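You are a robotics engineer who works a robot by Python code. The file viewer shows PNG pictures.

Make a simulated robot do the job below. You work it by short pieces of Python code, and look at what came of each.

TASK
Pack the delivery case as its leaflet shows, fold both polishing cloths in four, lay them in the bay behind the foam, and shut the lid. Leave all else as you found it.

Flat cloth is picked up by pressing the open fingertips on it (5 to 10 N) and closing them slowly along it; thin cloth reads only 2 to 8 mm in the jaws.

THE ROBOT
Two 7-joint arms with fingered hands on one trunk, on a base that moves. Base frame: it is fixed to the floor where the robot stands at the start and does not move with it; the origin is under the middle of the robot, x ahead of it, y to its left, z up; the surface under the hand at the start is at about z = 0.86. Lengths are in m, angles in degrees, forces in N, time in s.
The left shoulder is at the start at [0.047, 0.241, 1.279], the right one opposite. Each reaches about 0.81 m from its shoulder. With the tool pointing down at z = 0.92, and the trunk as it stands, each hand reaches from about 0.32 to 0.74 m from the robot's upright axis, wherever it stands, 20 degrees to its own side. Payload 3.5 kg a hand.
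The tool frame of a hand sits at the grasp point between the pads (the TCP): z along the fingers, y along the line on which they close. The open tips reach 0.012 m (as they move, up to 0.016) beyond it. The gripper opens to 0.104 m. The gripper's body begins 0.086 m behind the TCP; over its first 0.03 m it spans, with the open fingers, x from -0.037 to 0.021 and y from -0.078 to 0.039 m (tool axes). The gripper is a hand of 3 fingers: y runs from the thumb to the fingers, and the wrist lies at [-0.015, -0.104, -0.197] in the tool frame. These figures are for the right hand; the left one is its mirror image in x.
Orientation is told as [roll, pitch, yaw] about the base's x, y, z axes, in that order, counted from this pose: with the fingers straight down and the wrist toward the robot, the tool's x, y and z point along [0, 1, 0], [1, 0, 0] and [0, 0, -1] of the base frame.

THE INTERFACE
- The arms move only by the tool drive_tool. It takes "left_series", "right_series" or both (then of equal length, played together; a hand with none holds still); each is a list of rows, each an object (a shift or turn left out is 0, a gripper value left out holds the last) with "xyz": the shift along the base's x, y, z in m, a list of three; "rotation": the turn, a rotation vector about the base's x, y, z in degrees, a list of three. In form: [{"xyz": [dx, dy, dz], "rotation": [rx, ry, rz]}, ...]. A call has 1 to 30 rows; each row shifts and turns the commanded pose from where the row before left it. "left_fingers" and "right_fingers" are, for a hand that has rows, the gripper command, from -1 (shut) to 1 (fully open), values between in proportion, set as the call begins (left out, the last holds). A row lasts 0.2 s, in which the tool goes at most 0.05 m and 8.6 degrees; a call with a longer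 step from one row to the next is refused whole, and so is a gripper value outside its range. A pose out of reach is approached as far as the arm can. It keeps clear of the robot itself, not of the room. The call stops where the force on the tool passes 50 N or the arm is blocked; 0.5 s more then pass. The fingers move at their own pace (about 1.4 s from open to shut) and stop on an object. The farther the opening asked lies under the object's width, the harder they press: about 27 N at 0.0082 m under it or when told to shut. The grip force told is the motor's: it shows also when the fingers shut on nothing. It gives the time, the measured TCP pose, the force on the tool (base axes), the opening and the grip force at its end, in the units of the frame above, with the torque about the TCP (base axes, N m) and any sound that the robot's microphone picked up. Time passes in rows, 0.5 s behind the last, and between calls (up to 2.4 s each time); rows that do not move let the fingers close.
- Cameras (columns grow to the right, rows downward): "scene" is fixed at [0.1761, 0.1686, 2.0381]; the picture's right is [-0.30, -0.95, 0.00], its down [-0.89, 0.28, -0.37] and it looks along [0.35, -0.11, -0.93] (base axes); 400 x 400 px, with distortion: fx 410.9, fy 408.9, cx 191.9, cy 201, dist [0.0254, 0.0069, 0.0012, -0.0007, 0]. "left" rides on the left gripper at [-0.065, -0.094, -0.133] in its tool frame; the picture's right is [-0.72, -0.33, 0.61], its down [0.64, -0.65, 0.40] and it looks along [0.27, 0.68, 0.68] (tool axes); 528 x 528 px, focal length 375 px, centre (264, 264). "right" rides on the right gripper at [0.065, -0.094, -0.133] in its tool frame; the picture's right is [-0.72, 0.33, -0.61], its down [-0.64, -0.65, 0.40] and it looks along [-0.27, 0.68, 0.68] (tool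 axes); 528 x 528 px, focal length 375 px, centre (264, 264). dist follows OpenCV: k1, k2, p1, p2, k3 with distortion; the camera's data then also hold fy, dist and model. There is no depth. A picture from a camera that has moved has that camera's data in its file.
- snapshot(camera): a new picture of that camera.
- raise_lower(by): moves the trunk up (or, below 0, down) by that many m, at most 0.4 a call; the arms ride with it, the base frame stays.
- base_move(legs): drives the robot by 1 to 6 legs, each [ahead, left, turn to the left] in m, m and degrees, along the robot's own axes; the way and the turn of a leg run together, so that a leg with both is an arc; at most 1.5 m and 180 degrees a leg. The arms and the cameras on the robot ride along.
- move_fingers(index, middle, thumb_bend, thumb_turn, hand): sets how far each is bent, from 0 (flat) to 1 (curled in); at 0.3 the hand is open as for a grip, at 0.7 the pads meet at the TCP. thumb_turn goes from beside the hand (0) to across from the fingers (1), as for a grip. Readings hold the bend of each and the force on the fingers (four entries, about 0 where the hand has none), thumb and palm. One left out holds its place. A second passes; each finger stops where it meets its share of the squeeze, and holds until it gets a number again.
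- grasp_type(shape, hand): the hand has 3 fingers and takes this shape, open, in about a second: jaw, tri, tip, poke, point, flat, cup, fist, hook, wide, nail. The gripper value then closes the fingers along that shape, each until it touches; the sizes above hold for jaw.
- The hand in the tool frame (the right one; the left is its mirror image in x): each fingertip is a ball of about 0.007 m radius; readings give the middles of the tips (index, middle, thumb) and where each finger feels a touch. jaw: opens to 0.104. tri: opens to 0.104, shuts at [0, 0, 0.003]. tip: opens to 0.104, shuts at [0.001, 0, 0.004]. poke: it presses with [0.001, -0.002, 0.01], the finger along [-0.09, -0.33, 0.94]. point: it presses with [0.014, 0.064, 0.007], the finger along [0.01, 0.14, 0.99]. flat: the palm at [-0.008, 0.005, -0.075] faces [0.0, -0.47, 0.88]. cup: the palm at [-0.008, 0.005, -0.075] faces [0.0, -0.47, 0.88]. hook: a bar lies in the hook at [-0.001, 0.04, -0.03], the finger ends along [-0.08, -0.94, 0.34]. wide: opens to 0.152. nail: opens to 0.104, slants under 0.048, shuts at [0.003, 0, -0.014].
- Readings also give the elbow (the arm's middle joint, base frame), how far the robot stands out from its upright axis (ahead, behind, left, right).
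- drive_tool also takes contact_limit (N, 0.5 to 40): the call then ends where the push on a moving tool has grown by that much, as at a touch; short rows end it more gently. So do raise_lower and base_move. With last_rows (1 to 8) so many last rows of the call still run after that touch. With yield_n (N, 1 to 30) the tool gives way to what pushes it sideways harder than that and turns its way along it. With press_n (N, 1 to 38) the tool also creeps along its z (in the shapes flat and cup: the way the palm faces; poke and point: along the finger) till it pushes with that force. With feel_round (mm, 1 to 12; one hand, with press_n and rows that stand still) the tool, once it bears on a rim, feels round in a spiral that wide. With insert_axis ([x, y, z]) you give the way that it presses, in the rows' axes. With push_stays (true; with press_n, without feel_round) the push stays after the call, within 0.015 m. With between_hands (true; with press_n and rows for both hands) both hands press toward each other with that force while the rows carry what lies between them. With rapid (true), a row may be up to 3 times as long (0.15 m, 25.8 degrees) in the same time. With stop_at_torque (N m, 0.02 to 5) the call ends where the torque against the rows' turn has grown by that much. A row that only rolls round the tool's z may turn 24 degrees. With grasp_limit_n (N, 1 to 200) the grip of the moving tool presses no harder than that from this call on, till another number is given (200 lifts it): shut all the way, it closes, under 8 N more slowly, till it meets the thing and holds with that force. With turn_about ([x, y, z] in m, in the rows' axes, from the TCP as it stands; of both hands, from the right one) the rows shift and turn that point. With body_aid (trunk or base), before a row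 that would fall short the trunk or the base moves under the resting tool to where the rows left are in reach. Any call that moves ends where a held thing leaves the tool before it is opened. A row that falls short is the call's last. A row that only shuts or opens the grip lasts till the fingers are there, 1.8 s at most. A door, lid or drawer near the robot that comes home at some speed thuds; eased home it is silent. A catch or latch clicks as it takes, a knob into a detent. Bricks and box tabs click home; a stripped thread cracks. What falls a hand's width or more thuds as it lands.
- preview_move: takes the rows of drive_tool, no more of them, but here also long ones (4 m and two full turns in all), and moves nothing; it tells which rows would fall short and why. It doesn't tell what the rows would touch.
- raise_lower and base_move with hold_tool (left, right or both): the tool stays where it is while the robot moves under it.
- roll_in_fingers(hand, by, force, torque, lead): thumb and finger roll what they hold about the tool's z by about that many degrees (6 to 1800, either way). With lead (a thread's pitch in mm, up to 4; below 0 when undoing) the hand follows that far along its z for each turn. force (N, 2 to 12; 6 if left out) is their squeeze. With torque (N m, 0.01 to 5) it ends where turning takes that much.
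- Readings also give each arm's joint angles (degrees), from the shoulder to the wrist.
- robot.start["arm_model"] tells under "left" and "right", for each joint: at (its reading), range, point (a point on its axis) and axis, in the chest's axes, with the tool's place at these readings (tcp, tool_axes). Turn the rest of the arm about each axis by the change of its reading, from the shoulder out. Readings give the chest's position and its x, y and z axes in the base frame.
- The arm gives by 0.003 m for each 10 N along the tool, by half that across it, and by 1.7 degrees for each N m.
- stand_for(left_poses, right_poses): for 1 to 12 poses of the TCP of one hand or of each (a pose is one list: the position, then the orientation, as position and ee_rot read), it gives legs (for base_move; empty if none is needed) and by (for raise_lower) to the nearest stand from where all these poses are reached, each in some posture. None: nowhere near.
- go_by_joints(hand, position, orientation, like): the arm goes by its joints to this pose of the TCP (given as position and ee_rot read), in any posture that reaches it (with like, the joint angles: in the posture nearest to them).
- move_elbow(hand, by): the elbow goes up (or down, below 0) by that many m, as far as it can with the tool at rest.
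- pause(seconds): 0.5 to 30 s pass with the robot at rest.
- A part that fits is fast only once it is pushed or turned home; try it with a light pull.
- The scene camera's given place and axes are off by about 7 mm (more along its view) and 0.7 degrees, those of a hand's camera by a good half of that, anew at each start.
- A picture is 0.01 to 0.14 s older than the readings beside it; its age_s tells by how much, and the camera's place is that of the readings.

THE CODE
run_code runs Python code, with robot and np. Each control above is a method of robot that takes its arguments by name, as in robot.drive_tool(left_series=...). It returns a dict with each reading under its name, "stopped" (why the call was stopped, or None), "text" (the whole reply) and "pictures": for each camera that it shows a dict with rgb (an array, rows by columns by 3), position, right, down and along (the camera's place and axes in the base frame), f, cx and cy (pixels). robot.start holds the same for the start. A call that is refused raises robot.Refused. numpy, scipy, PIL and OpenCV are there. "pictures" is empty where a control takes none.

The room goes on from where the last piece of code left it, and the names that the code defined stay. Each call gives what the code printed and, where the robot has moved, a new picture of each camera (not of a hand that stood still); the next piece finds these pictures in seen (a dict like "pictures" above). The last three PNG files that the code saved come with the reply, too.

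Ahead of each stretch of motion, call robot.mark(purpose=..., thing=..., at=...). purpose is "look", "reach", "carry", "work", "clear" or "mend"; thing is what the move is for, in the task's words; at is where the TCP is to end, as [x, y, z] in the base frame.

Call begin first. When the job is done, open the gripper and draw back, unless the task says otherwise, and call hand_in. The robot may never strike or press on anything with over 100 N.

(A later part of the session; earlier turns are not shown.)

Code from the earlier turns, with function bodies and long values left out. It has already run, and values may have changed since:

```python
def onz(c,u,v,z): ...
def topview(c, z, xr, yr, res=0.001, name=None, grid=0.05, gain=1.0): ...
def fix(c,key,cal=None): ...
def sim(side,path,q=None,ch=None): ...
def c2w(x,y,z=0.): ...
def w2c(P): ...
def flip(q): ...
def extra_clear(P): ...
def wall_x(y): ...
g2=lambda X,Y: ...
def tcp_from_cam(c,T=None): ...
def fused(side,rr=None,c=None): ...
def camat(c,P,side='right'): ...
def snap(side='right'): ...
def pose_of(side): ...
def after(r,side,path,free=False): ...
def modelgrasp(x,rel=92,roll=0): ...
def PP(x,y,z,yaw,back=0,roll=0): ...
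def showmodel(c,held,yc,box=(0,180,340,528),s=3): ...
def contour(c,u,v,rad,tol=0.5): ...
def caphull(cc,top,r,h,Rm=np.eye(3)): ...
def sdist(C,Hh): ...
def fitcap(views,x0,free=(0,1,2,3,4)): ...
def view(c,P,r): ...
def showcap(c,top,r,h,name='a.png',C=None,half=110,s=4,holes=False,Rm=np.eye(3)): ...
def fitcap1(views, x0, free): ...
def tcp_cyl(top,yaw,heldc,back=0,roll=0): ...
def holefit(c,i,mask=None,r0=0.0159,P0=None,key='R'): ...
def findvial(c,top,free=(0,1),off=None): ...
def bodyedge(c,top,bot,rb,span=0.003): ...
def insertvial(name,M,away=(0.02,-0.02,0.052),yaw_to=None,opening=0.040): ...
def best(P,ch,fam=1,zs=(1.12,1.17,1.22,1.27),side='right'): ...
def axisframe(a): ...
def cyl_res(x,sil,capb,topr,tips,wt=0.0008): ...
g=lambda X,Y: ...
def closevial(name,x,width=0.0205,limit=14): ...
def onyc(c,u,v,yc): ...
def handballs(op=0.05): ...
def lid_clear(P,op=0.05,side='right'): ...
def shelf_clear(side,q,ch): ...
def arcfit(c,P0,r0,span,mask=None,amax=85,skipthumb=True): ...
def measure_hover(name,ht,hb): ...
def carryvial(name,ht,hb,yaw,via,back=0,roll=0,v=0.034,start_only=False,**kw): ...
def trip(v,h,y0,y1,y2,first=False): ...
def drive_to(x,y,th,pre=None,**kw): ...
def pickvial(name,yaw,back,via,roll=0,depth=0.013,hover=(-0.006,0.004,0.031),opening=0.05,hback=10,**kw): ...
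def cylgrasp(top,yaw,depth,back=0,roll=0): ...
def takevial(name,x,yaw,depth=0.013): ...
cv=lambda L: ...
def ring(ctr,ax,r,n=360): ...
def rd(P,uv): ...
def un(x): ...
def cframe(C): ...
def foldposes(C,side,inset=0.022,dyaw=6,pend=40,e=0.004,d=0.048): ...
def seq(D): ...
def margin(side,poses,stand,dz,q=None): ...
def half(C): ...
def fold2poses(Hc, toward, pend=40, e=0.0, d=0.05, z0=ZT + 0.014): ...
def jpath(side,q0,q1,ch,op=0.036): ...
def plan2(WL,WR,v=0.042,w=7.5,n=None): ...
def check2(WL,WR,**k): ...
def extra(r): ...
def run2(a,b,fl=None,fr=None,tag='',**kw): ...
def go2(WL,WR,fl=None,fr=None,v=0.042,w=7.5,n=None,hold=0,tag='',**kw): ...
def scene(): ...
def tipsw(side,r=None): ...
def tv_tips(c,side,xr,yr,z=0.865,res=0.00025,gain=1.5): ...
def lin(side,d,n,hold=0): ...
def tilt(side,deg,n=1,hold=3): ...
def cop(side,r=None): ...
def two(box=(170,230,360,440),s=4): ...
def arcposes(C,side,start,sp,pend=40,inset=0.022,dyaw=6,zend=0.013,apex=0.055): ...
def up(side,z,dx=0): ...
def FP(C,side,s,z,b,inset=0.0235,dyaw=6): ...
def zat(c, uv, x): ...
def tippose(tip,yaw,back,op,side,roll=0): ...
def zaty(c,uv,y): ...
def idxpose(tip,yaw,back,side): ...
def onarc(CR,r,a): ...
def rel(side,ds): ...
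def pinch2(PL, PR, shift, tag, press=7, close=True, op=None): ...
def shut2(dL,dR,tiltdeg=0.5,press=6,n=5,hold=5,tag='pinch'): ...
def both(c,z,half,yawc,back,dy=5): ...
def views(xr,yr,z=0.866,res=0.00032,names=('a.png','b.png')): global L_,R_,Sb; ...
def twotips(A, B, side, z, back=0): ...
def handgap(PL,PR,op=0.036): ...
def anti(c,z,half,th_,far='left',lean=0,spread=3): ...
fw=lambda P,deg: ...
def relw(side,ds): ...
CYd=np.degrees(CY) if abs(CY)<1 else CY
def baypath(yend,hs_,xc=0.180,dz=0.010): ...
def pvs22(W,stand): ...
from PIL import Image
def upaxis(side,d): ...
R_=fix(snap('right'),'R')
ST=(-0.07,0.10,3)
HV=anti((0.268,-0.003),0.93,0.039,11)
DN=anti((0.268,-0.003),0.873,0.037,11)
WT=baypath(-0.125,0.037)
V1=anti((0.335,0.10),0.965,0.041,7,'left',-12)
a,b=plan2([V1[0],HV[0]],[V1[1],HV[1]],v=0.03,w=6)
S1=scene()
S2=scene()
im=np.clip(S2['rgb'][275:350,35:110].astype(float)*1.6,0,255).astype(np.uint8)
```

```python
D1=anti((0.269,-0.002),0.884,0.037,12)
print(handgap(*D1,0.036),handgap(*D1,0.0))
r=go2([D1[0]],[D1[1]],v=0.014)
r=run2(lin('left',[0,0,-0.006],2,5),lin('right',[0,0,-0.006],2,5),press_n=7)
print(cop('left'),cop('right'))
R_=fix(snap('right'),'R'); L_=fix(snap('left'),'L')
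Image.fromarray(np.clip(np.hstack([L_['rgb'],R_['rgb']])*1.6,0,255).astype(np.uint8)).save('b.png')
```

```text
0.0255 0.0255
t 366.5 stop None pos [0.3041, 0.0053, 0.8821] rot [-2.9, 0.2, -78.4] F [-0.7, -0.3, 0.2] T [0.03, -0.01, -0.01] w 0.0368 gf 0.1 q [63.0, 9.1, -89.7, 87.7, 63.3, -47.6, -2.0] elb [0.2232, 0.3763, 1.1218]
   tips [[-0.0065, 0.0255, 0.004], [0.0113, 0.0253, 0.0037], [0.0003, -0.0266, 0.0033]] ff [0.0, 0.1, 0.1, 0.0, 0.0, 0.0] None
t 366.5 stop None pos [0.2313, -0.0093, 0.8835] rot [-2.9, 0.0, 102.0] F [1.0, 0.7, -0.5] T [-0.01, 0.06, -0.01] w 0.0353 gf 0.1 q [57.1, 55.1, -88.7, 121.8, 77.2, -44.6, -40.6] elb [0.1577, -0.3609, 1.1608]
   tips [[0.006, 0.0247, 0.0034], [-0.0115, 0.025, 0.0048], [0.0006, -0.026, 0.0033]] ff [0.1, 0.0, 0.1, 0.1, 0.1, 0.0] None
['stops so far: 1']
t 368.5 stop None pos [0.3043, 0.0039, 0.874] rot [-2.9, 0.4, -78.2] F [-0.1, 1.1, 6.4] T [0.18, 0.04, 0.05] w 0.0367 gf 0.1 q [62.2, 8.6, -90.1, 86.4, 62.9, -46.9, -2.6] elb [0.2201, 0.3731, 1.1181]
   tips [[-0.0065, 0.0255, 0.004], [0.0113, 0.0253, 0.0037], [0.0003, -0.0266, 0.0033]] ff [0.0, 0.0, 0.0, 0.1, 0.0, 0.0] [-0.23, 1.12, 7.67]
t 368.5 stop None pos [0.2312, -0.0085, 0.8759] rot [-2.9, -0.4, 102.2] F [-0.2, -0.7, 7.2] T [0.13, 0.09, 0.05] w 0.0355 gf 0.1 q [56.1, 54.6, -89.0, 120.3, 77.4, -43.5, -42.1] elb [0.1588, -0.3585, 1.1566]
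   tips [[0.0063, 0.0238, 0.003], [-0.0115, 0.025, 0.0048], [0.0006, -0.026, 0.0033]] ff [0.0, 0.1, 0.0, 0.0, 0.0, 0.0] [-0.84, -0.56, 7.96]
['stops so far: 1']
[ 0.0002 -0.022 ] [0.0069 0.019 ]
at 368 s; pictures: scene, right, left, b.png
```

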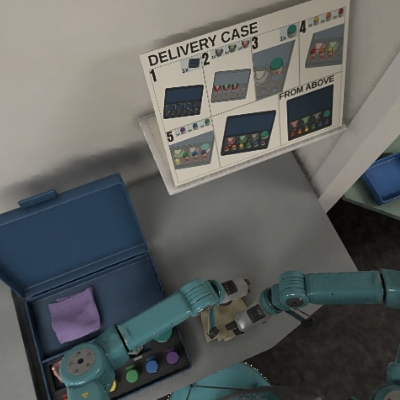

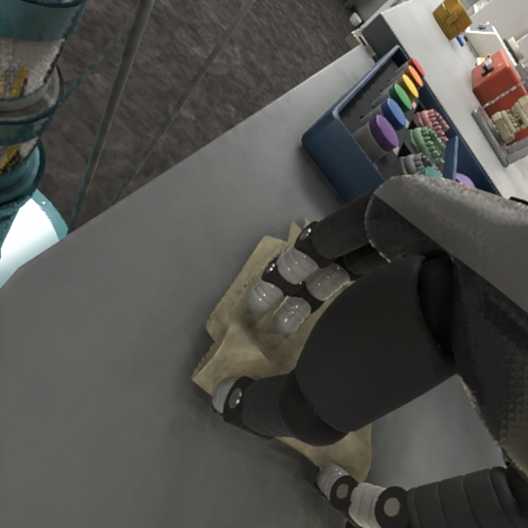

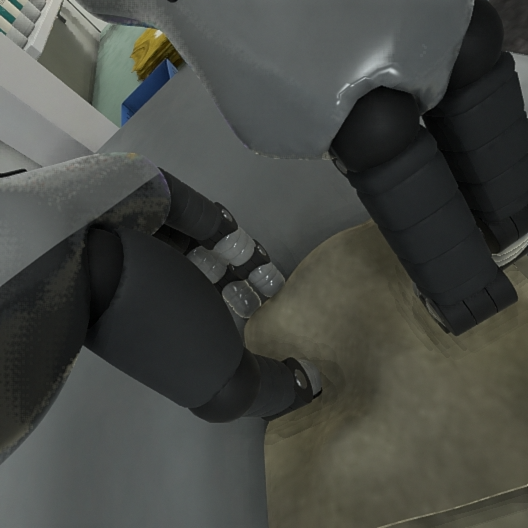

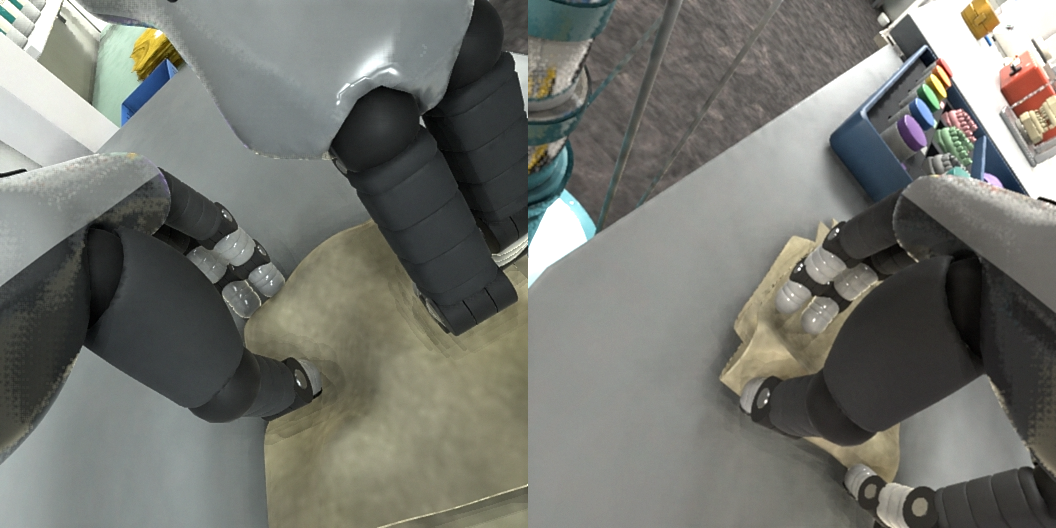

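```python
Ra=anti((0.269,-0.002),0.874,0.037,12,'left',-3)[0][1]; Rb=anti((0.269,-0.002),0.874,0.037,12,'left',-4)[1][1]
pl=pose_of('left')[0]+np.array([0,0,-0.001]); pr=pose_of('right')[0]+np.array([0,0,-0.0015])
r=go2([(pl,Ra)],[(pr,Rb)],n=2,hold=4,press_n=7)
print(cop('left'),cop('right'))
```

```text
t 369.8 stop None pos [0.3034, 0.0031, 0.8721] rot [-3.1, 2.5, -78.1] F [-0.5, 0.0, 8.4] T [0.06, -0.07, 0.03] w 0.0353 gf 0.0 q [62.9, 7.0, -90.3, 84.9, 63.4, -49.0, -2.0] elb [0.219, 0.3619, 1.1219]
   tips [[-0.0065, 0.0255, 0.004], [0.0108, 0.0249, 0.0027], [0.0002, -0.0245, 0.0034]] ff [0.0, 3.8, 0.1, 0.0, 0.0, 0.0] [-0.61, 0.19, 6.67]
t 369.8 stop None pos [0.2309, -0.0093, 0.8737] rot [-2.9, -3.7, 101.7] F [-0.7, -2.3, 7.3] T [0.03, 0.03, 0.01] w 0.0364 gf 0.0 q [54.7, 56.0, -88.4, 119.0, 82.3, -40.3, -47.9] elb [0.1478, -0.3638, 1.1552]
   tips [[0.006, 0.0252, 0.0041], [-0.0115, 0.025, 0.0048], [0.0006, -0.026, 0.0033]] ff [0.0, 0.0, 0.0, 0.0, 2.8, 0.0] [-0.72, -0.94, 7.29]
['stops so far: 1']
[ 0.0135 -0.0054] [0.0025 0.0053]
at 370 s; pictures: scene, right
```

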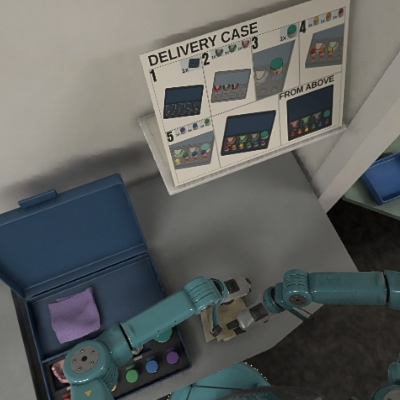

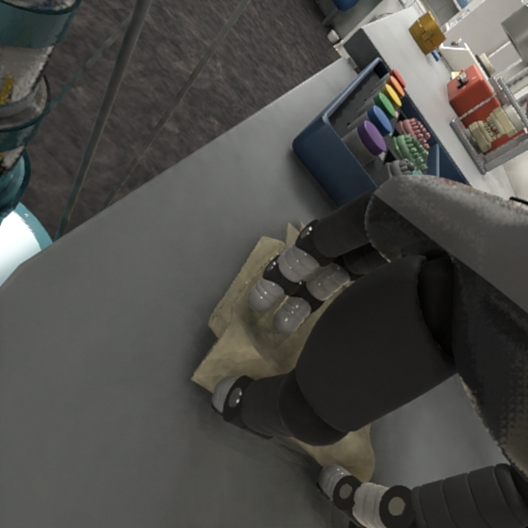

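```python
r=run2(lin('left',[0,0,0],10),lin('right',[0,0,0],10),fl=-1,fr=-1,press_n=7,grasp_limit_n=7)
R_=fix(snap('right'),'R'); L_=fix(snap('left'),'L')
Image.fromarray(np.clip(np.hstack([L_['rgb'],R_['rgb']])*1.6,0,255).astype(np.uint8)).save('b.png')
```

```text
t 372.4 stop None pos [0.3027, 0.0041, 0.8721] rot [-3.2, 2.6, -78.2] F [-1.6, -1.8, 8.1] T [0.11, 0.0, 0.01] w 0.0047 gf 6.6 q [62.8, 7.0, -90.3, 84.9, 63.4, -49.2, -1.8] elb [0.219, 0.3619, 1.1219]
   tips [[-0.0062, 0.0043, 0.0056], [0.0115, 0.0041, 0.0047], [0.002, -0.021, 0.0029]] ff [0.1, 1.0, 0.0, 0.0, 0.0, 0.1] [-0.47, -1.39, 6.71]
t 372.4 stop None pos [0.2332, -0.0073, 0.875] rot [-3.3, -3.8, 101.9] F [0.3, 1.0, 6.8] T [0.07, -0.04, 0.02] w 0.0072 gf 6.9 q [54.7, 55.9, -88.3, 119.1, 82.2, -40.1, -47.8] elb [0.152, -0.3622, 1.1525]
   tips [[0.0057, 0.0138, 0.0035], [-0.0113, 0.009, 0.0054], [-0.0015, -0.0104, 0.0021]] ff [0.0, 0.0, 0.0, 0.0, 0.0, 0.1] [0.3, 1.18, 7.22]
['stops so far: 1']
at 372 s; pictures: scene, right, left, b.png
```

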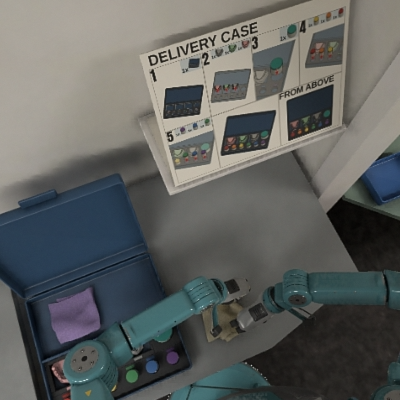

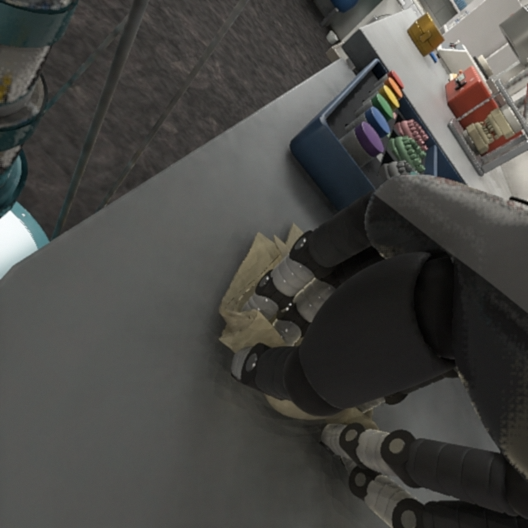

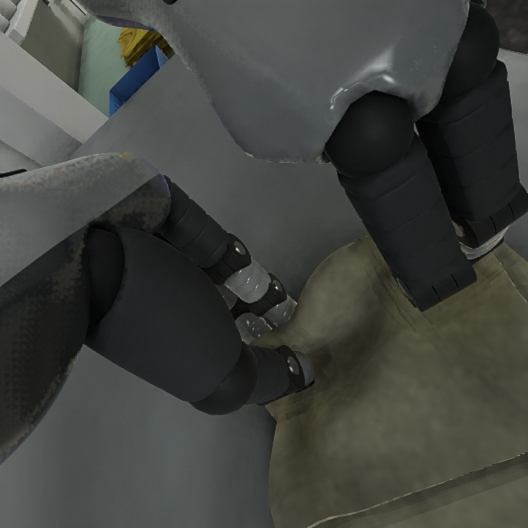

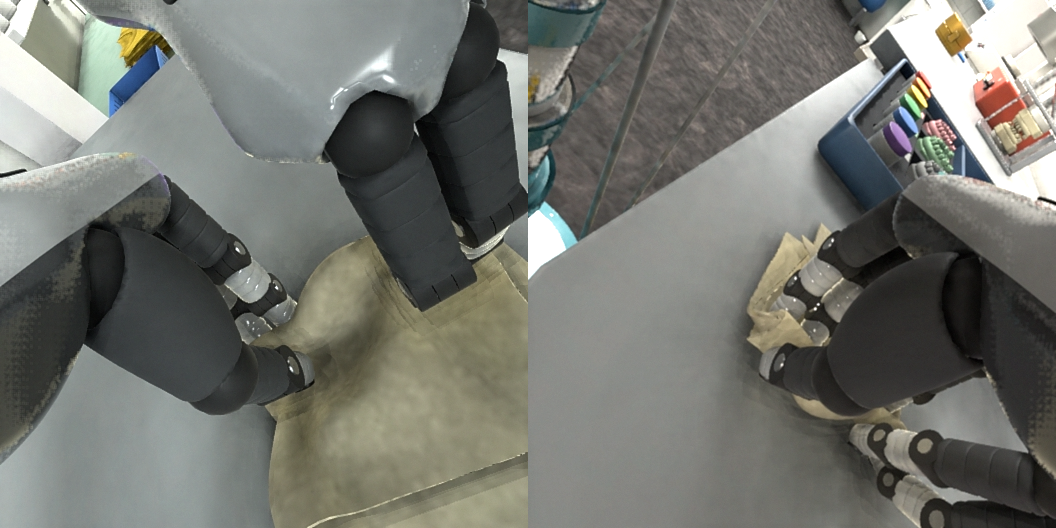

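```python
robot.mark(purpose='carry',thing='tan polishing cloth, folded in four, into the bay',at=[float(x) for x in WT[-1][0][0]])
pl=pose_of('left')[0]; pr=pose_of('right')[0]; hs3=np.linalg.norm(pl[:2]-pr[:2])/2; c3=(pl[:2]+pr[:2])/2; print(hs3,c3,np.degrees(np.arctan2(*(pl-pr)[[1,0]])))
U1=anti(c3+np.array([0,0.002]),0.892,hs3+0.0005,10,'left',-4)
U2=anti(c3+np.array([0,0.012]),0.925,hs3+0.001,9,'left',-9)
r=go2([U1[0],U2[0]],[U1[1],U2[1]],v=0.009)
R_=fix(snap('right'),'R'); L_=fix(snap('left'),'L')
Image.fromarray(np.clip(np.hstack([L_['rgb'],R_['rgb']])*1.6,0,255).astype(np.uint8)).save('b.png')
```

```text
0.035573015506282134 [ 0.26734851 -0.00197053] 9.091950506020968
t 374.2 stop None pos [0.3054, 0.0173, 0.9191] rot [-2.8, 8.8, -81.4] F [-1.6, -1.5, -0.2] T [-0.02, -0.04, 0.01] w 0.0 gf 6.7 q [69.7, 6.3, -88.7, 88.4, 69.3, -59.8, -1.9] elb [0.241, 0.3613, 1.1511]
   tips [[-0.007, 0.0022, 0.0039], [0.0111, 0.0, 0.0033], [-0.0009, -0.0156, 0.0027]] ff [0.1, 0.1, 0.0, 0.0, 0.0, 0.0] None
t 374.2 stop None pos [0.2307, 0.0024, 0.9213] rot [-3.1, -8.9, 99.7] F [1.7, 1.3, 0.0] T [0.03, 0.01, 0.03] w 0.0041 gf 7.1 q [56.1, 59.4, -84.6, 124.8, 87.4, -39.6, -46.2] elb [0.145, -0.3724, 1.1706]
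   tips [[0.0064, 0.0117, 0.0032], [-0.0106, 0.0071, 0.0053], [0.0, -0.0088, 0.0029]] ff [0.0, 0.0, 0.0, 0.0, 0.0, 0.0] None
['stops so far: 1']
at 374 s; pictures: scene, right, left, b.png
```

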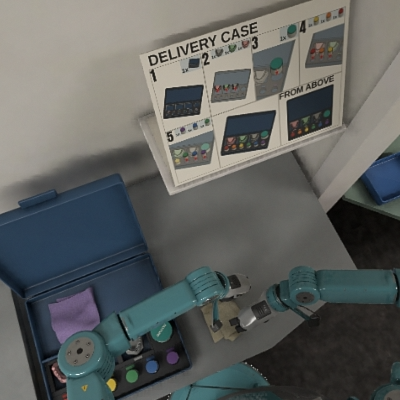

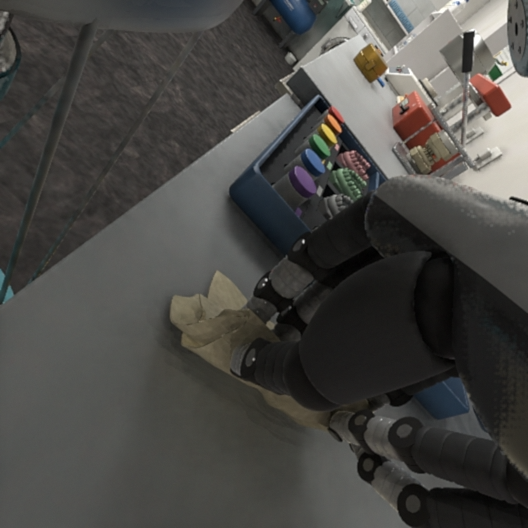

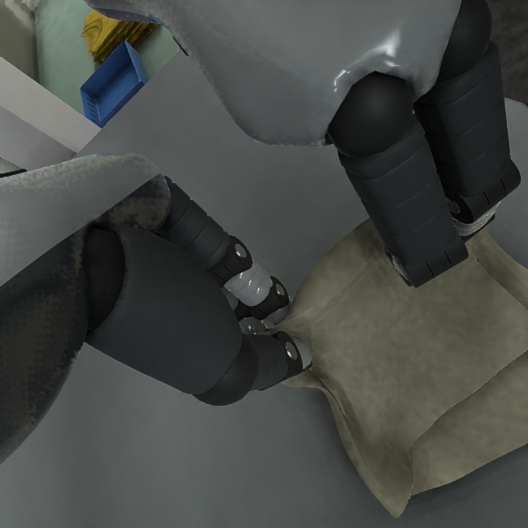

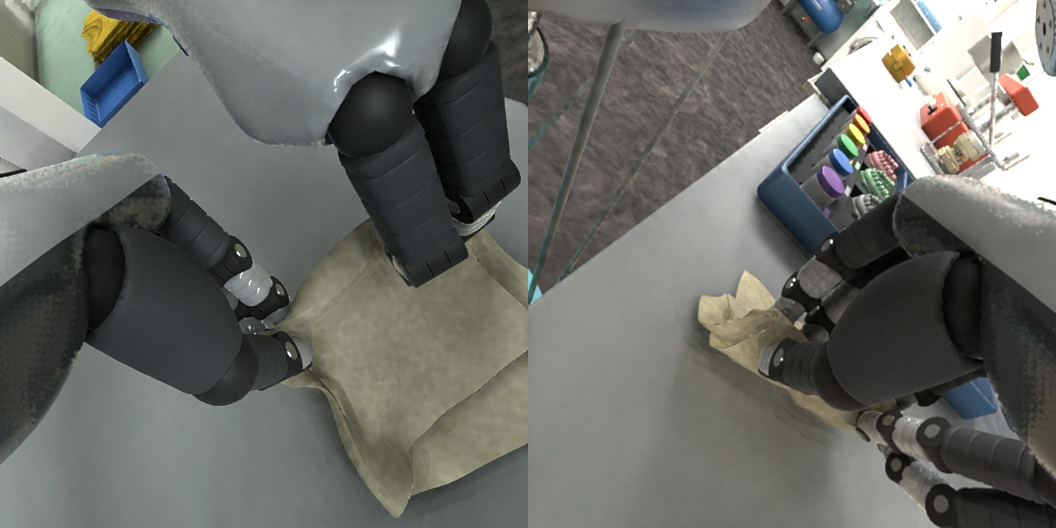

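```python
hs3=0.0362
U3=anti((0.274,0.03),0.98,hs3,8,'left',-18)
U4=anti((0.31,0.08),1.035,hs3,7,'left',-26)
U5=anti((0.375,0.17),1.055,hs3,6,'left',-32)
U6=anti((0.387,0.28),1.045,hs3,CYd,'left',-36)
WT=baypath(-0.125,hs3)
W=[U3,U4,U5,U6,WT[0]]
print(check2([w[0] for w in W],[w[1] for w in W],v=0.018,w=5))
a,b=plan2([w[0] for w in W],[w[1] for w in W],v=0.018,w=5)
print(min(handgap(x,y,0.004) for x,y in zip(a,b)),[round(np.linalg.norm(x[0]-y[0]),4) for x,y in zip(a,b)])
print(sim('left',a),sim('right',b)); print(min(lid_clear(x,0.004,'left') for x in a))
```

```text
(27, ['every row is in reach', 'left fingertips at the last pose, as now bent (base frame): [[0.417, 0.366, 1.013], [0.435, 0.369, 1.014], [0.422, 0.379, 1.024]]'])
0.0215 [np.float64(0.0756), np.float64(0.0747), np.float64(0.0735), np.float64(0.0722), np.float64(0.0715), np.float64(0.0714), np.float64(0.0716), np.float64(0.0718), np.float64(0.0719), np.float64(0.0719), np.float64(0.0719), np.float64(0.072), np.float64(0.0721), np.float64(0.0722), np.float64(0.0723), np.float64(0.0724), np.float64(0.0724), np.float64(0.0724), np.float64(0.0724), np.float64(0.0724), np.float64(0.0724), np.float64(0.0724), np.float64(0.0724), np.float64(0.0724), np.float64(0.0724), np.float64(0.0724), np.float64(0.0724)]
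({'wrist': 0.068, 'fore': 0.078, 'elbow': 0.279, 'hand': 0.055, 'under': 0.051}, np.float64(0.0), array([ 87.,  32., -87.,  77.,  86., -91., -43.])) ({'wrist': 0.106, 'fore': 0.112, 'elbow': 0.218, 'hand': 0.109, 'under': 0.091}, np.float64(0.0), array([ 61.,  -2., -72.,  66., 111., -33., -66.]))
(np.float64(0.051), 4)
at 374 s; pictures: scene
```

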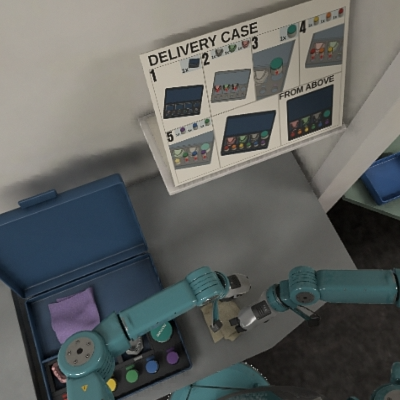

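```python
W=[U3,U4,U5,U6]
r=go2([w[0] for w in W],[w[1] for w in W],v=0.018,w=5)
Sb=scene()
R_=fix(snap('right'),'R'); L_=fix(snap('left'),'L')
Image.fromarray(np.clip(np.hstack([L_['rgb'],R_['rgb']])*1.6,0,255).astype(np.uint8)).save('b.png')
Image.fromarray(Sb['rgb'][200:400,0:200]).resize((1000,1000),Image.LANCZOS).save('a.png')
```

```text
t 379.0 stop None pos [0.4228, 0.2845, 1.0475] rot [-3.8, 35.9, -87.1] F [-1.4, -1.0, -0.3] T [-0.01, -0.03, 0.0] w 0.0 gf 7.0 q [90.1, 22.9, -84.8, 75.6, 88.4, -93.3, -35.1] elb [0.2516, 0.4472, 1.2575]
   tips [[-0.007, 0.0022, 0.0039], [0.0108, -0.0001, 0.0037], [-0.0014, -0.0138, 0.0026]] ff [0.0, 0.0, 0.0, 0.0, 0.1, 0.1] None
t 379.0 stop None pos [0.3507, 0.277, 1.0445] rot [-3.6, -35.7, 97.2] F [1.5, 0.3, 0.7] T [0.02, -0.03, 0.0] w 0.0049 gf 6.6 q [64.3, 14.4, -73.9, 86.0, 108.2, -33.4, -53.6] elb [0.2557, -0.1692, 1.1331]
   tips [[0.0064, 0.0117, 0.0032], [-0.0115, 0.0079, 0.0041], [0.0001, -0.0079, 0.002]] ff [0.0, 0.0, 0.1, 0.1, 0.0, 0.1] None
['stops so far: 1']
at 380 s; pictures: scene, right, left, b.png, a.png
```

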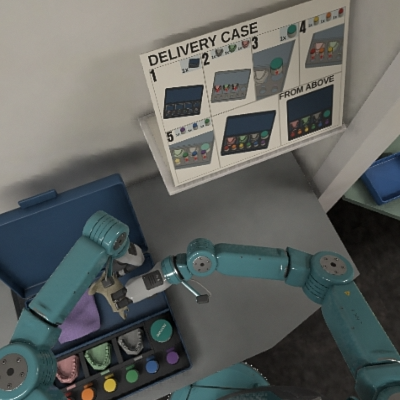

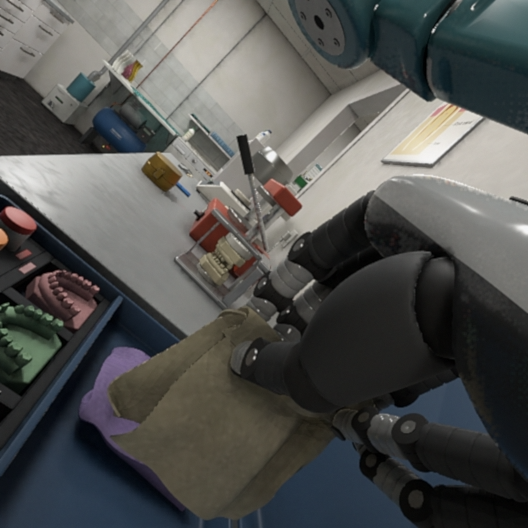

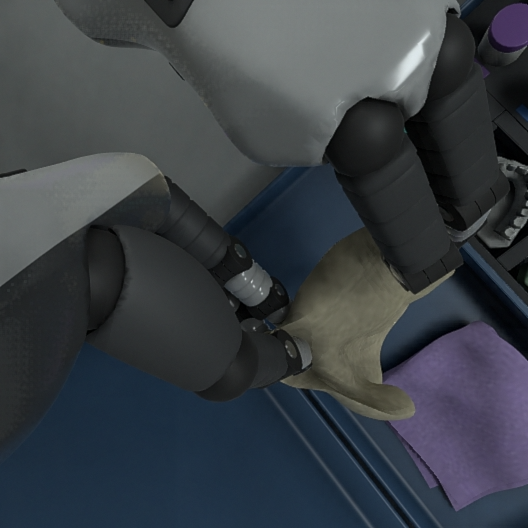

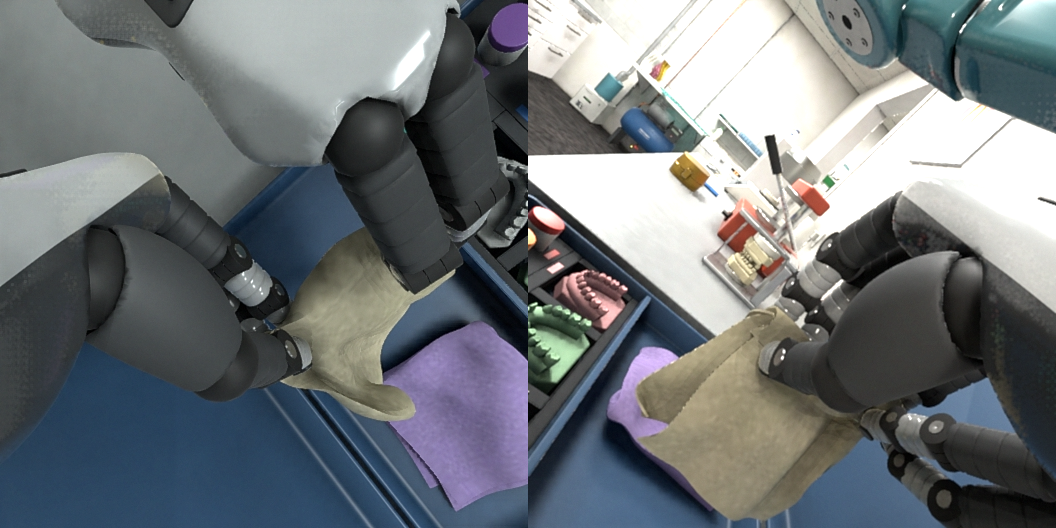

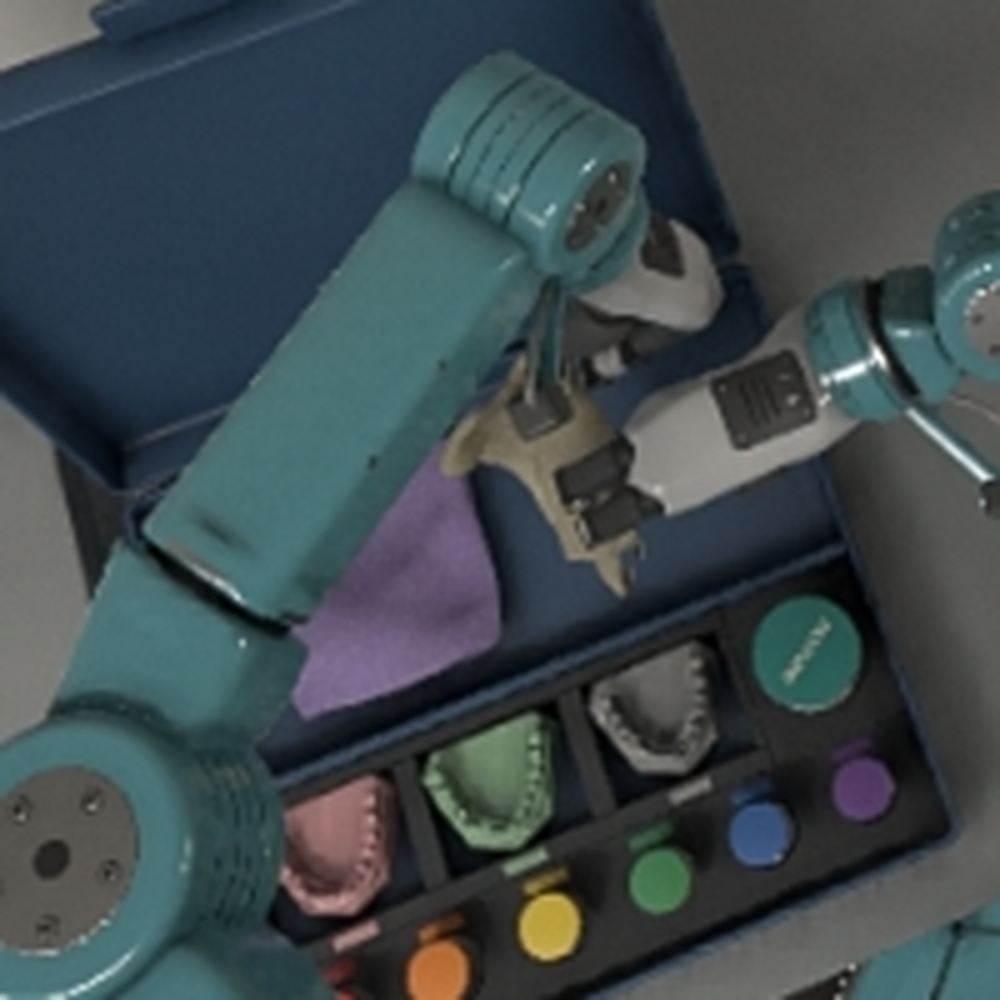

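```python
def ray_(c,u,v):
    a=onz(c,u,v,0.5); p=np.array(c['position'],float); d=np.array([a[0],a[1],0.5])-p; return p,d/np.linalg.norm(d)
def tri_(*obs):
    A=np.zeros((3,3)); b=np.zeros(3); rs=[ray_(*o) for o in obs]
    for p,d in rs: M=np.eye(3)-np.outer(d,d); A+=M; b+=M@p
    X=np.linalg.solve(A,b); return X.round(4),[round(float(np.linalg.norm(np.cross(X-p,d))),4) for p,d in rs]
for o in [((R_,110,436),(Sb,125,319.2)),((R_,110,390),(Sb,125,319.2)),((R_,115,414),(Sb,125,319.2)),((R_,200,516),(Sb,90,293)),((R_,240,517),(L_,412,410)),((Sb,90,293),(L_,412,410))]:
    X,e=tri_(*o); print(X,np.round(w2c(X),3),e)
im=np.clip(R_['rgb'][280:528,80:360].astype(float)*1.8,0,255).astype(np.uint8)
Image.fromarray(im).resize((1120,992),Image.BICUBIC).save('a.png')
```

```text
[0.3305 0.293  0.9498] [ 0.116 -0.064  0.95 ] [0.0087, 0.0087]
[0.3205 0.2917 0.9704] [ 0.106 -0.064  0.97 ] [0.0014, 0.0014]
[0.3264 0.2921 0.9616] [ 0.112 -0.064  0.962] [0.0061, 0.0061]
[0.4404 0.3711 0.8839] [0.233 0.004 0.884] [0.0148, 0.0148]
[0.4345 0.3657 0.9283] [ 0.226 -0.001  0.928] [0.0352, 0.0352]
[0.3947 0.3503 1.0342] [ 0.185 -0.013  1.034] [0.0004, 0.0004]
at 380 s; pictures: a.png
```

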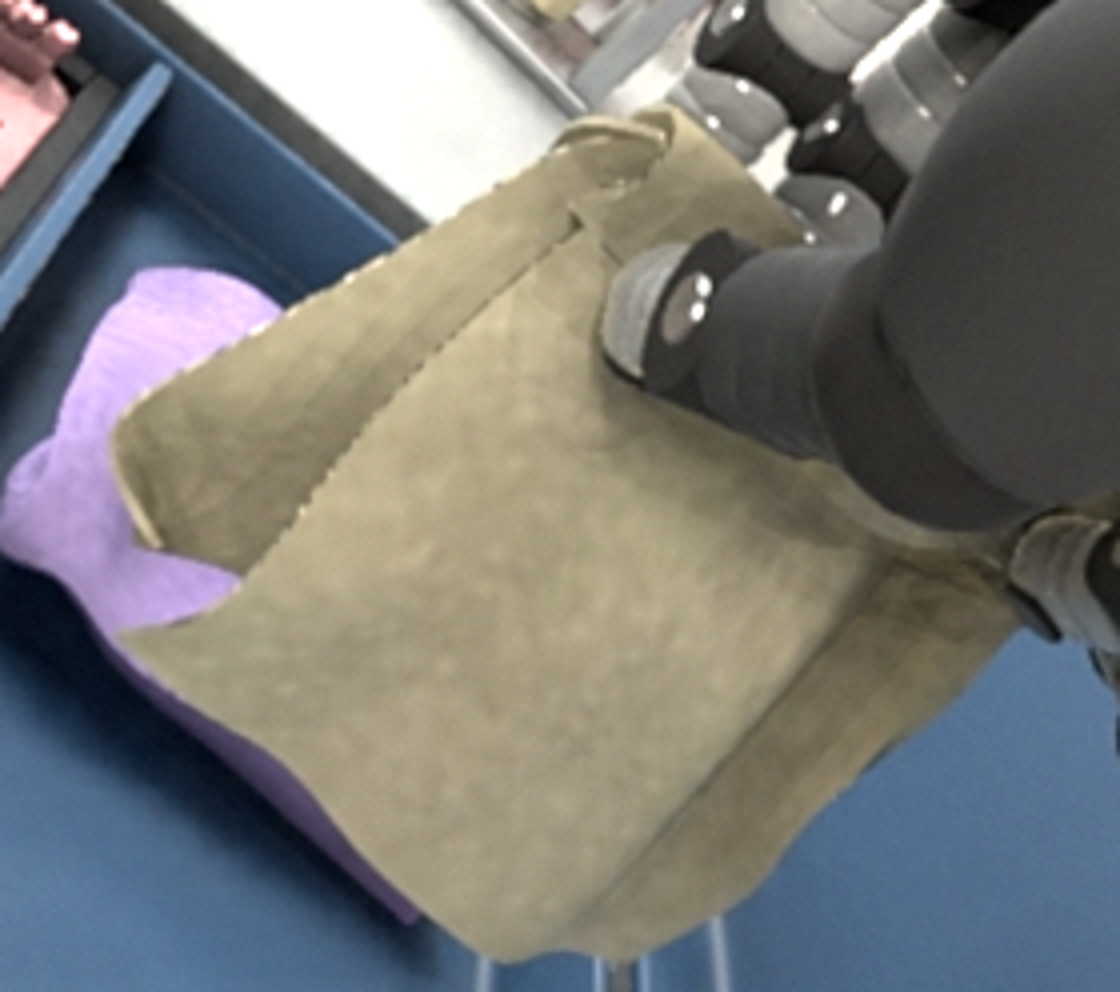

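```python
def rimclear(P,op,side):
    p,R=P; B=handballs(op).copy()
    if side=='left': B[:,0]*=-1
    Q=np.array([w2c(p+R@b[:3]) for b in B])
    d=np.hypot(np.maximum(0,np.maximum(Q[:,1]+0.171,-0.179-Q[:,1])),np.maximum(0,Q[:,2]-0.906))-B[:,3]
    return round(d.min(),4),int(d.argmin())
for ye in(-0.12,-0.125,-0.13):
  for ln in(-25,-20,-15):
    E=anti(c2w(0.18,ye,0)[:2],0.895,hs3,CYd,'left',ln); print(ye,ln,[rimclear(E[0],o,'left') for o in(0.004,0.03,0.036)],[rimclear(E[1],o,'right') for o in(0.004,0.03,0.036)])
```

```text
-0.12 -25 [(np.float64(0.0073), 6), (np.float64(-0.0006), 3), (np.float64(-0.0028), 4)] [(np.float64(0.0161), 10), (np.float64(0.0036), 9), (np.float64(0.0007), 9)]
-0.12 -20 [(np.float64(0.0105), 4), (np.float64(0.0003), 4), (np.float64(-0.002), 4)] [(np.float64(0.0192), 9), (np.float64(0.0063), 9), (np.float64(0.0033), 9)]
-0.12 -15 [(np.float64(0.0126), 4), (np.float64(0.002), 4), (np.float64(-0.0004), 4)] [(np.float64(0.022), 9), (np.float64(0.0093), 9), (np.float64(0.0065), 9)]
-0.125 -25 [(np.float64(0.004), 4), (np.float64(-0.0056), 4), (np.float64(-0.0078), 4)] [(np.float64(0.012), 9), (np.float64(-0.001), 9), (np.float64(-0.0039), 9)]
-0.125 -20 [(np.float64(0.0057), 4), (np.float64(-0.0047), 4), (np.float64(-0.007), 4)] [(np.float64(0.0147), 9), (np.float64(0.002), 9), (np.float64(-0.0008), 9)]
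-0.125 -15 [(np.float64(0.0078), 4), (np.float64(-0.0026), 4), (np.float64(-0.005), 4)] [(np.float64(0.0175), 9), (np.float64(0.0053), 9), (np.float64(0.0026), 9)]
-0.13 -25 [(np.float64(-0.001), 4), (np.float64(-0.0106), 4), (np.float64(-0.011), 3)] [(np.float64(0.0077), 9), (np.float64(-0.005), 9), (np.float64(-0.0076), 9)]
-0.13 -20 [(np.float64(0.0009), 4), (np.float64(-0.0097), 4), (np.float64(-0.011), 4)] [(np.float64(0.0105), 9), (np.float64(-0.0016), 9), (np.float64(-0.004), 9)]
-0.13 -15 [(np.float64(0.0032), 4), (np.float64(-0.0065), 4), (np.float64(-0.0079), 4)] [(np.float64(0.0133), 9), (np.float64(0.0018), 9), (np.float64(-0.0003), 9)]
at 380 s; pictures: none, as the robot has not moved
```

```python
for ye,z in((-0.115,0.895),(-0.118,0.898),(-0.12,0.902)):
  for ln in(-20,-15,-10):
    E=anti(c2w(0.18,ye,0)[:2],z,hs3,CYd,'left',ln); print(ye,z,ln,[float(rimclear(E[0],o,'left')[0]) for o in(0.004,0.028,0.034)],[float(rimclear(E[1],o,'right')[0]) for o in(0.004,0.028,0.034)])
K=[(-0.005,1.018,-38),(-0.012,0.985,-39),(-0.042,0.965,-38),(-0.076,0.938,-32),(-0.102,0.913,-24),(-0.117,0.897,-16)]
WT=[anti(c2w(0.181,y,0)[:2],z,hs3,CYd,'left',l) for y,z,l in K]
print([(float(rimclear(w[0],0.004,'left')[0]),float(rimclear(w[1],0.004,'right')[0])) for w in WT],[float(lid_clear(w[0],0.034,'left')[0]) for w in WT])
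print(check2([w[0] for w in WT],[w[1] for w in WT],v=0.014,w=5))
```

```text
-0.115 0.895 -20 [0.0129, 0.0061, 0.0038] [0.021, 0.0119, 0.0089]
-0.115 0.895 -15 [0.0174, 0.0077, 0.0053] [0.0262, 0.0147, 0.0117]
-0.115 0.895 -10 [0.0197, 0.0101, 0.0077] [0.0293, 0.0178, 0.0149]
-0.118 0.898 -20 [0.0132, 0.0035, 0.0011] [0.0223, 0.0105, 0.0075]
-0.118 0.898 -15 [0.0154, 0.0058, 0.0034] [0.0251, 0.0136, 0.0108]
-0.118 0.898 -10 [0.0179, 0.0086, 0.0064] [0.0279, 0.0168, 0.0142]
-0.12 0.902 -20 [0.0128, 0.0032, 0.0009] [0.0227, 0.0113, 0.0085]
-0.12 0.902 -15 [0.0154, 0.0062, 0.004] [0.0255, 0.0146, 0.012]
-0.12 0.902 -10 [0.0181, 0.0095, 0.0075] [0.0284, 0.0179, 0.0155]
[(0.1577, 0.1349), (0.1279, 0.099), (0.0934, 0.0847), (0.0569, 0.0541), (0.0304, 0.0348), (0.0156, 0.025)] [0.0492, 0.0407, 0.0357, 0.0297, 0.0245, 0.0222]
(20, ['every row is in reach', 'left fingertips at the last pose, as now bent (base frame): [[0.428, 0.247, 0.893], [0.446, 0.251, 0.893], [0.433, 0.263, 0.898]]'])
at 380 s; pictures: scene
```

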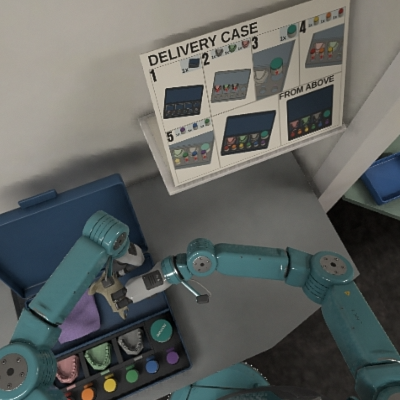

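```python
WT=[anti(c2w(0.183,y,0)[:2],z,hs3,CYd,'left',l) for y,z,l in K]
robot.mark(purpose='carry',thing='tan polishing cloth, folded in four, into the bay',at=[float(x) for x in WT[-1][0][0]])
r=go2([w[0] for w in WT[:2]],[w[1] for w in WT[:2]],v=0.016,w=5)
def look():
    global Sb,R_,L_
    Sb=scene()
    R_=fix(snap('right'),'R'); L_=fix(snap('left'),'L')
    Image.fromarray(np.clip(np.hstack([L_['rgb'],R_['rgb']])*1.7,0,255).astype(np.uint8)).resize((1584,792),Image.BICUBIC).save('b.png')
    Image.fromarray(Sb['rgb'][200:400,0:200]).resize((1000,1000),Image.LANCZOS).save('a.png')
look()
```

```text
t 382.0 stop None pos [0.4282, 0.3518, 0.9852] rot [-3.9, 39.1, -87.1] F [-0.8, 0.3, -0.9] T [0.06, -0.05, -0.02] w 0.0 gf 6.8 q [84.2, 28.7, -87.3, 73.6, 82.8, -89.0, -42.5] elb [0.234, 0.4766, 1.2287]
   tips [[-0.007, 0.0022, 0.0039], [0.0108, -0.0001, 0.0037], [-0.0014, -0.0138, 0.0026]] ff [0.1, 0.0, 0.0, 0.0, 0.0, 0.0] None
t 382.0 stop None pos [0.3555, 0.3471, 0.9851] rot [-3.8, -38.9, 97.8] F [0.9, -0.1, 0.4] T [-0.01, -0.01, 0.03] w 0.005 gf 7.0 q [57.6, -1.6, -71.7, 62.2, 118.0, -34.8, -76.8] elb [0.2363, -0.086, 1.1047]
   tips [[0.0064, 0.0117, 0.0032], [-0.0115, 0.0079, 0.0041], [0.0001, -0.0079, 0.002]] ff [0.1, 0.0, 0.0, 0.1, 0.0, 0.0] None
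['stops so far: 1']
at 382 s; pictures: scene, right, left, b.png, a.png
```

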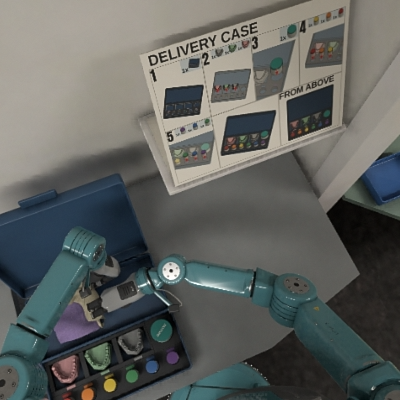

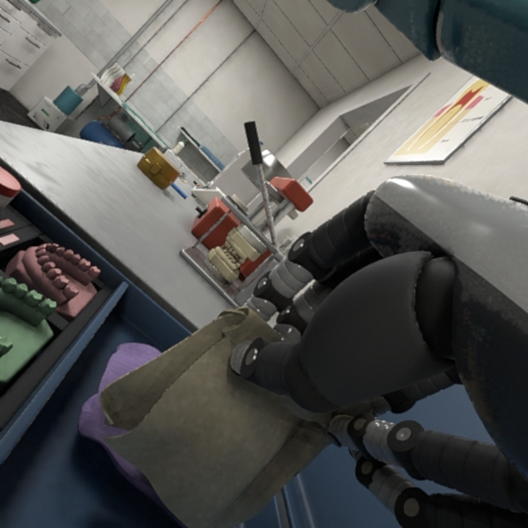

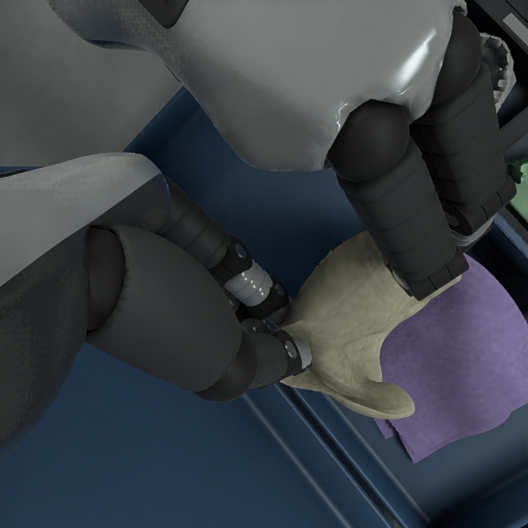

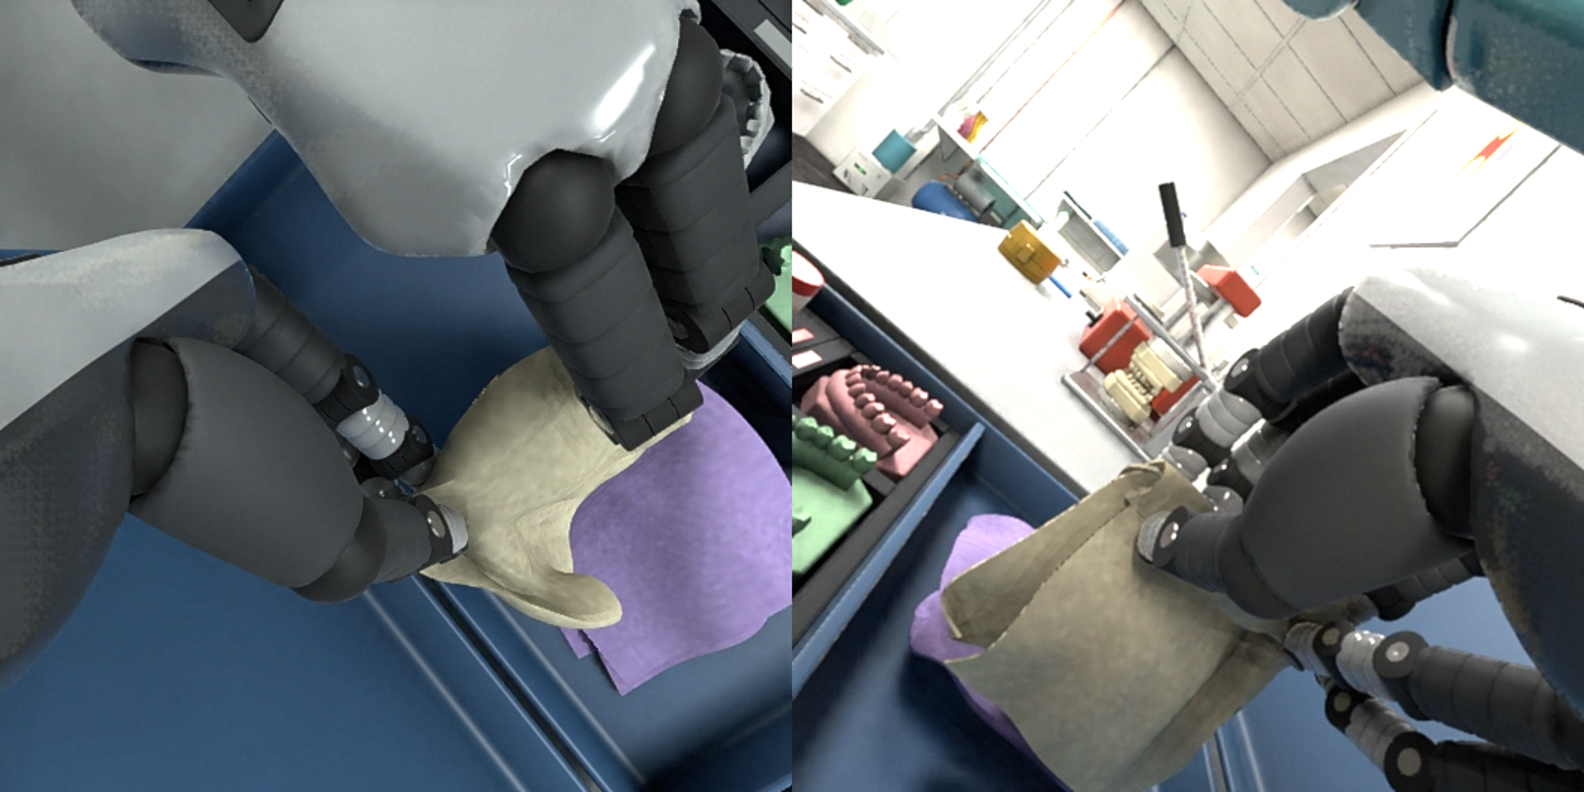

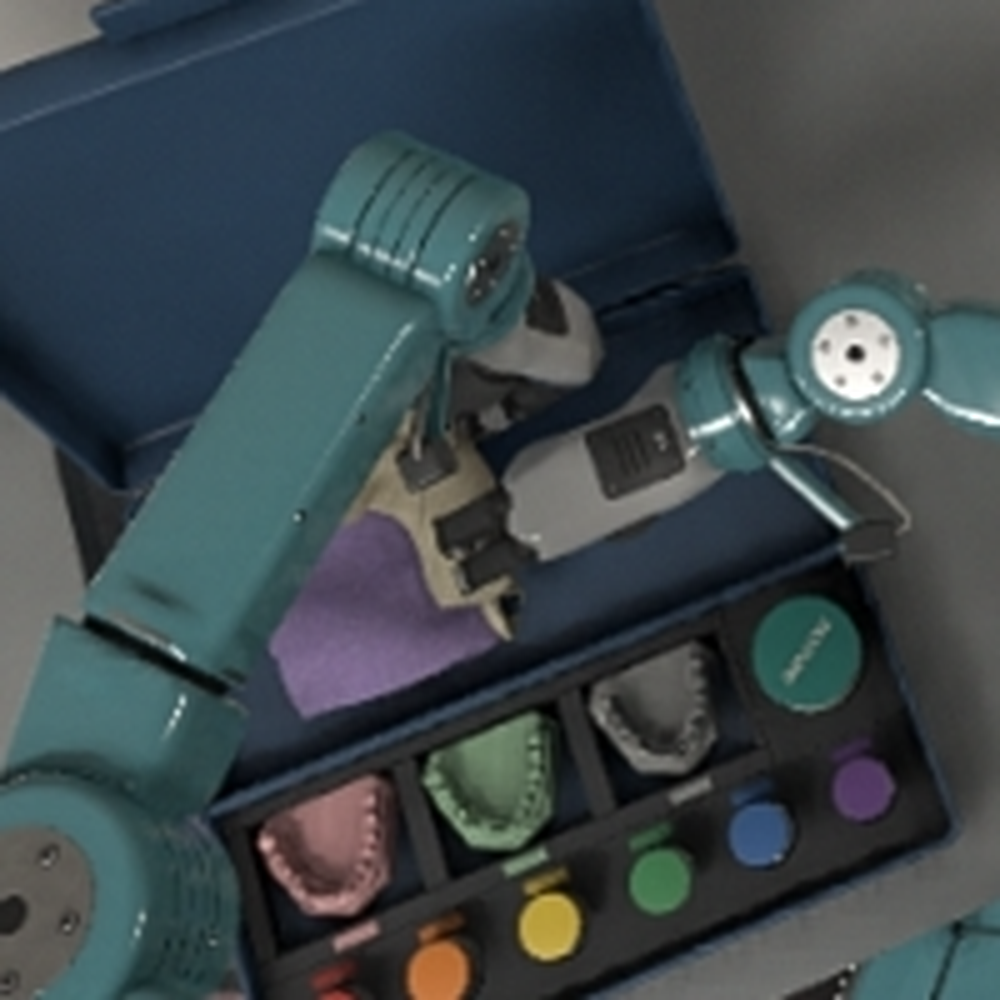

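```python
r=go2([w[0] for w in WT[2:5]],[w[1] for w in WT[2:5]],v=0.012,w=5)
look()
```

```text
t 385.3 stop None pos [0.4359, 0.2645, 0.9137] rot [-3.4, 24.0, -86.1] F [-0.3, -0.7, -0.5] T [0.01, 0.0, 0.04] w 0.0 gf 7.1 q [75.0, 21.6, -83.9, 65.4, 85.7, -74.4, -45.7] elb [0.2384, 0.442, 1.1847]
   tips [[-0.007, 0.0022, 0.0039], [0.0108, -0.0001, 0.0037], [-0.0014, -0.0138, 0.0026]] ff [0.0, 0.0, 0.0, 0.1, 0.0, 0.0] None
t 385.3 stop None pos [0.3654, 0.2572, 0.9147] rot [-3.1, -23.9, 96.4] F [1.2, 0.5, -0.3] T [0.01, -0.01, 0.07] w 0.005 gf 6.9 q [60.9, 10.2, -82.5, 70.2, 109.9, -33.9, -65.2] elb [0.2482, -0.1473, 1.1151]
   tips [[0.0064, 0.0117, 0.0032], [-0.0115, 0.0079, 0.0041], [0.0001, -0.0079, 0.002]] ff [0.1, 0.0, 0.1, 0.0, 0.0, 0.0] None
['stops so far: 1']
at 385 s; pictures: scene, right, left, b.png, a.png
```

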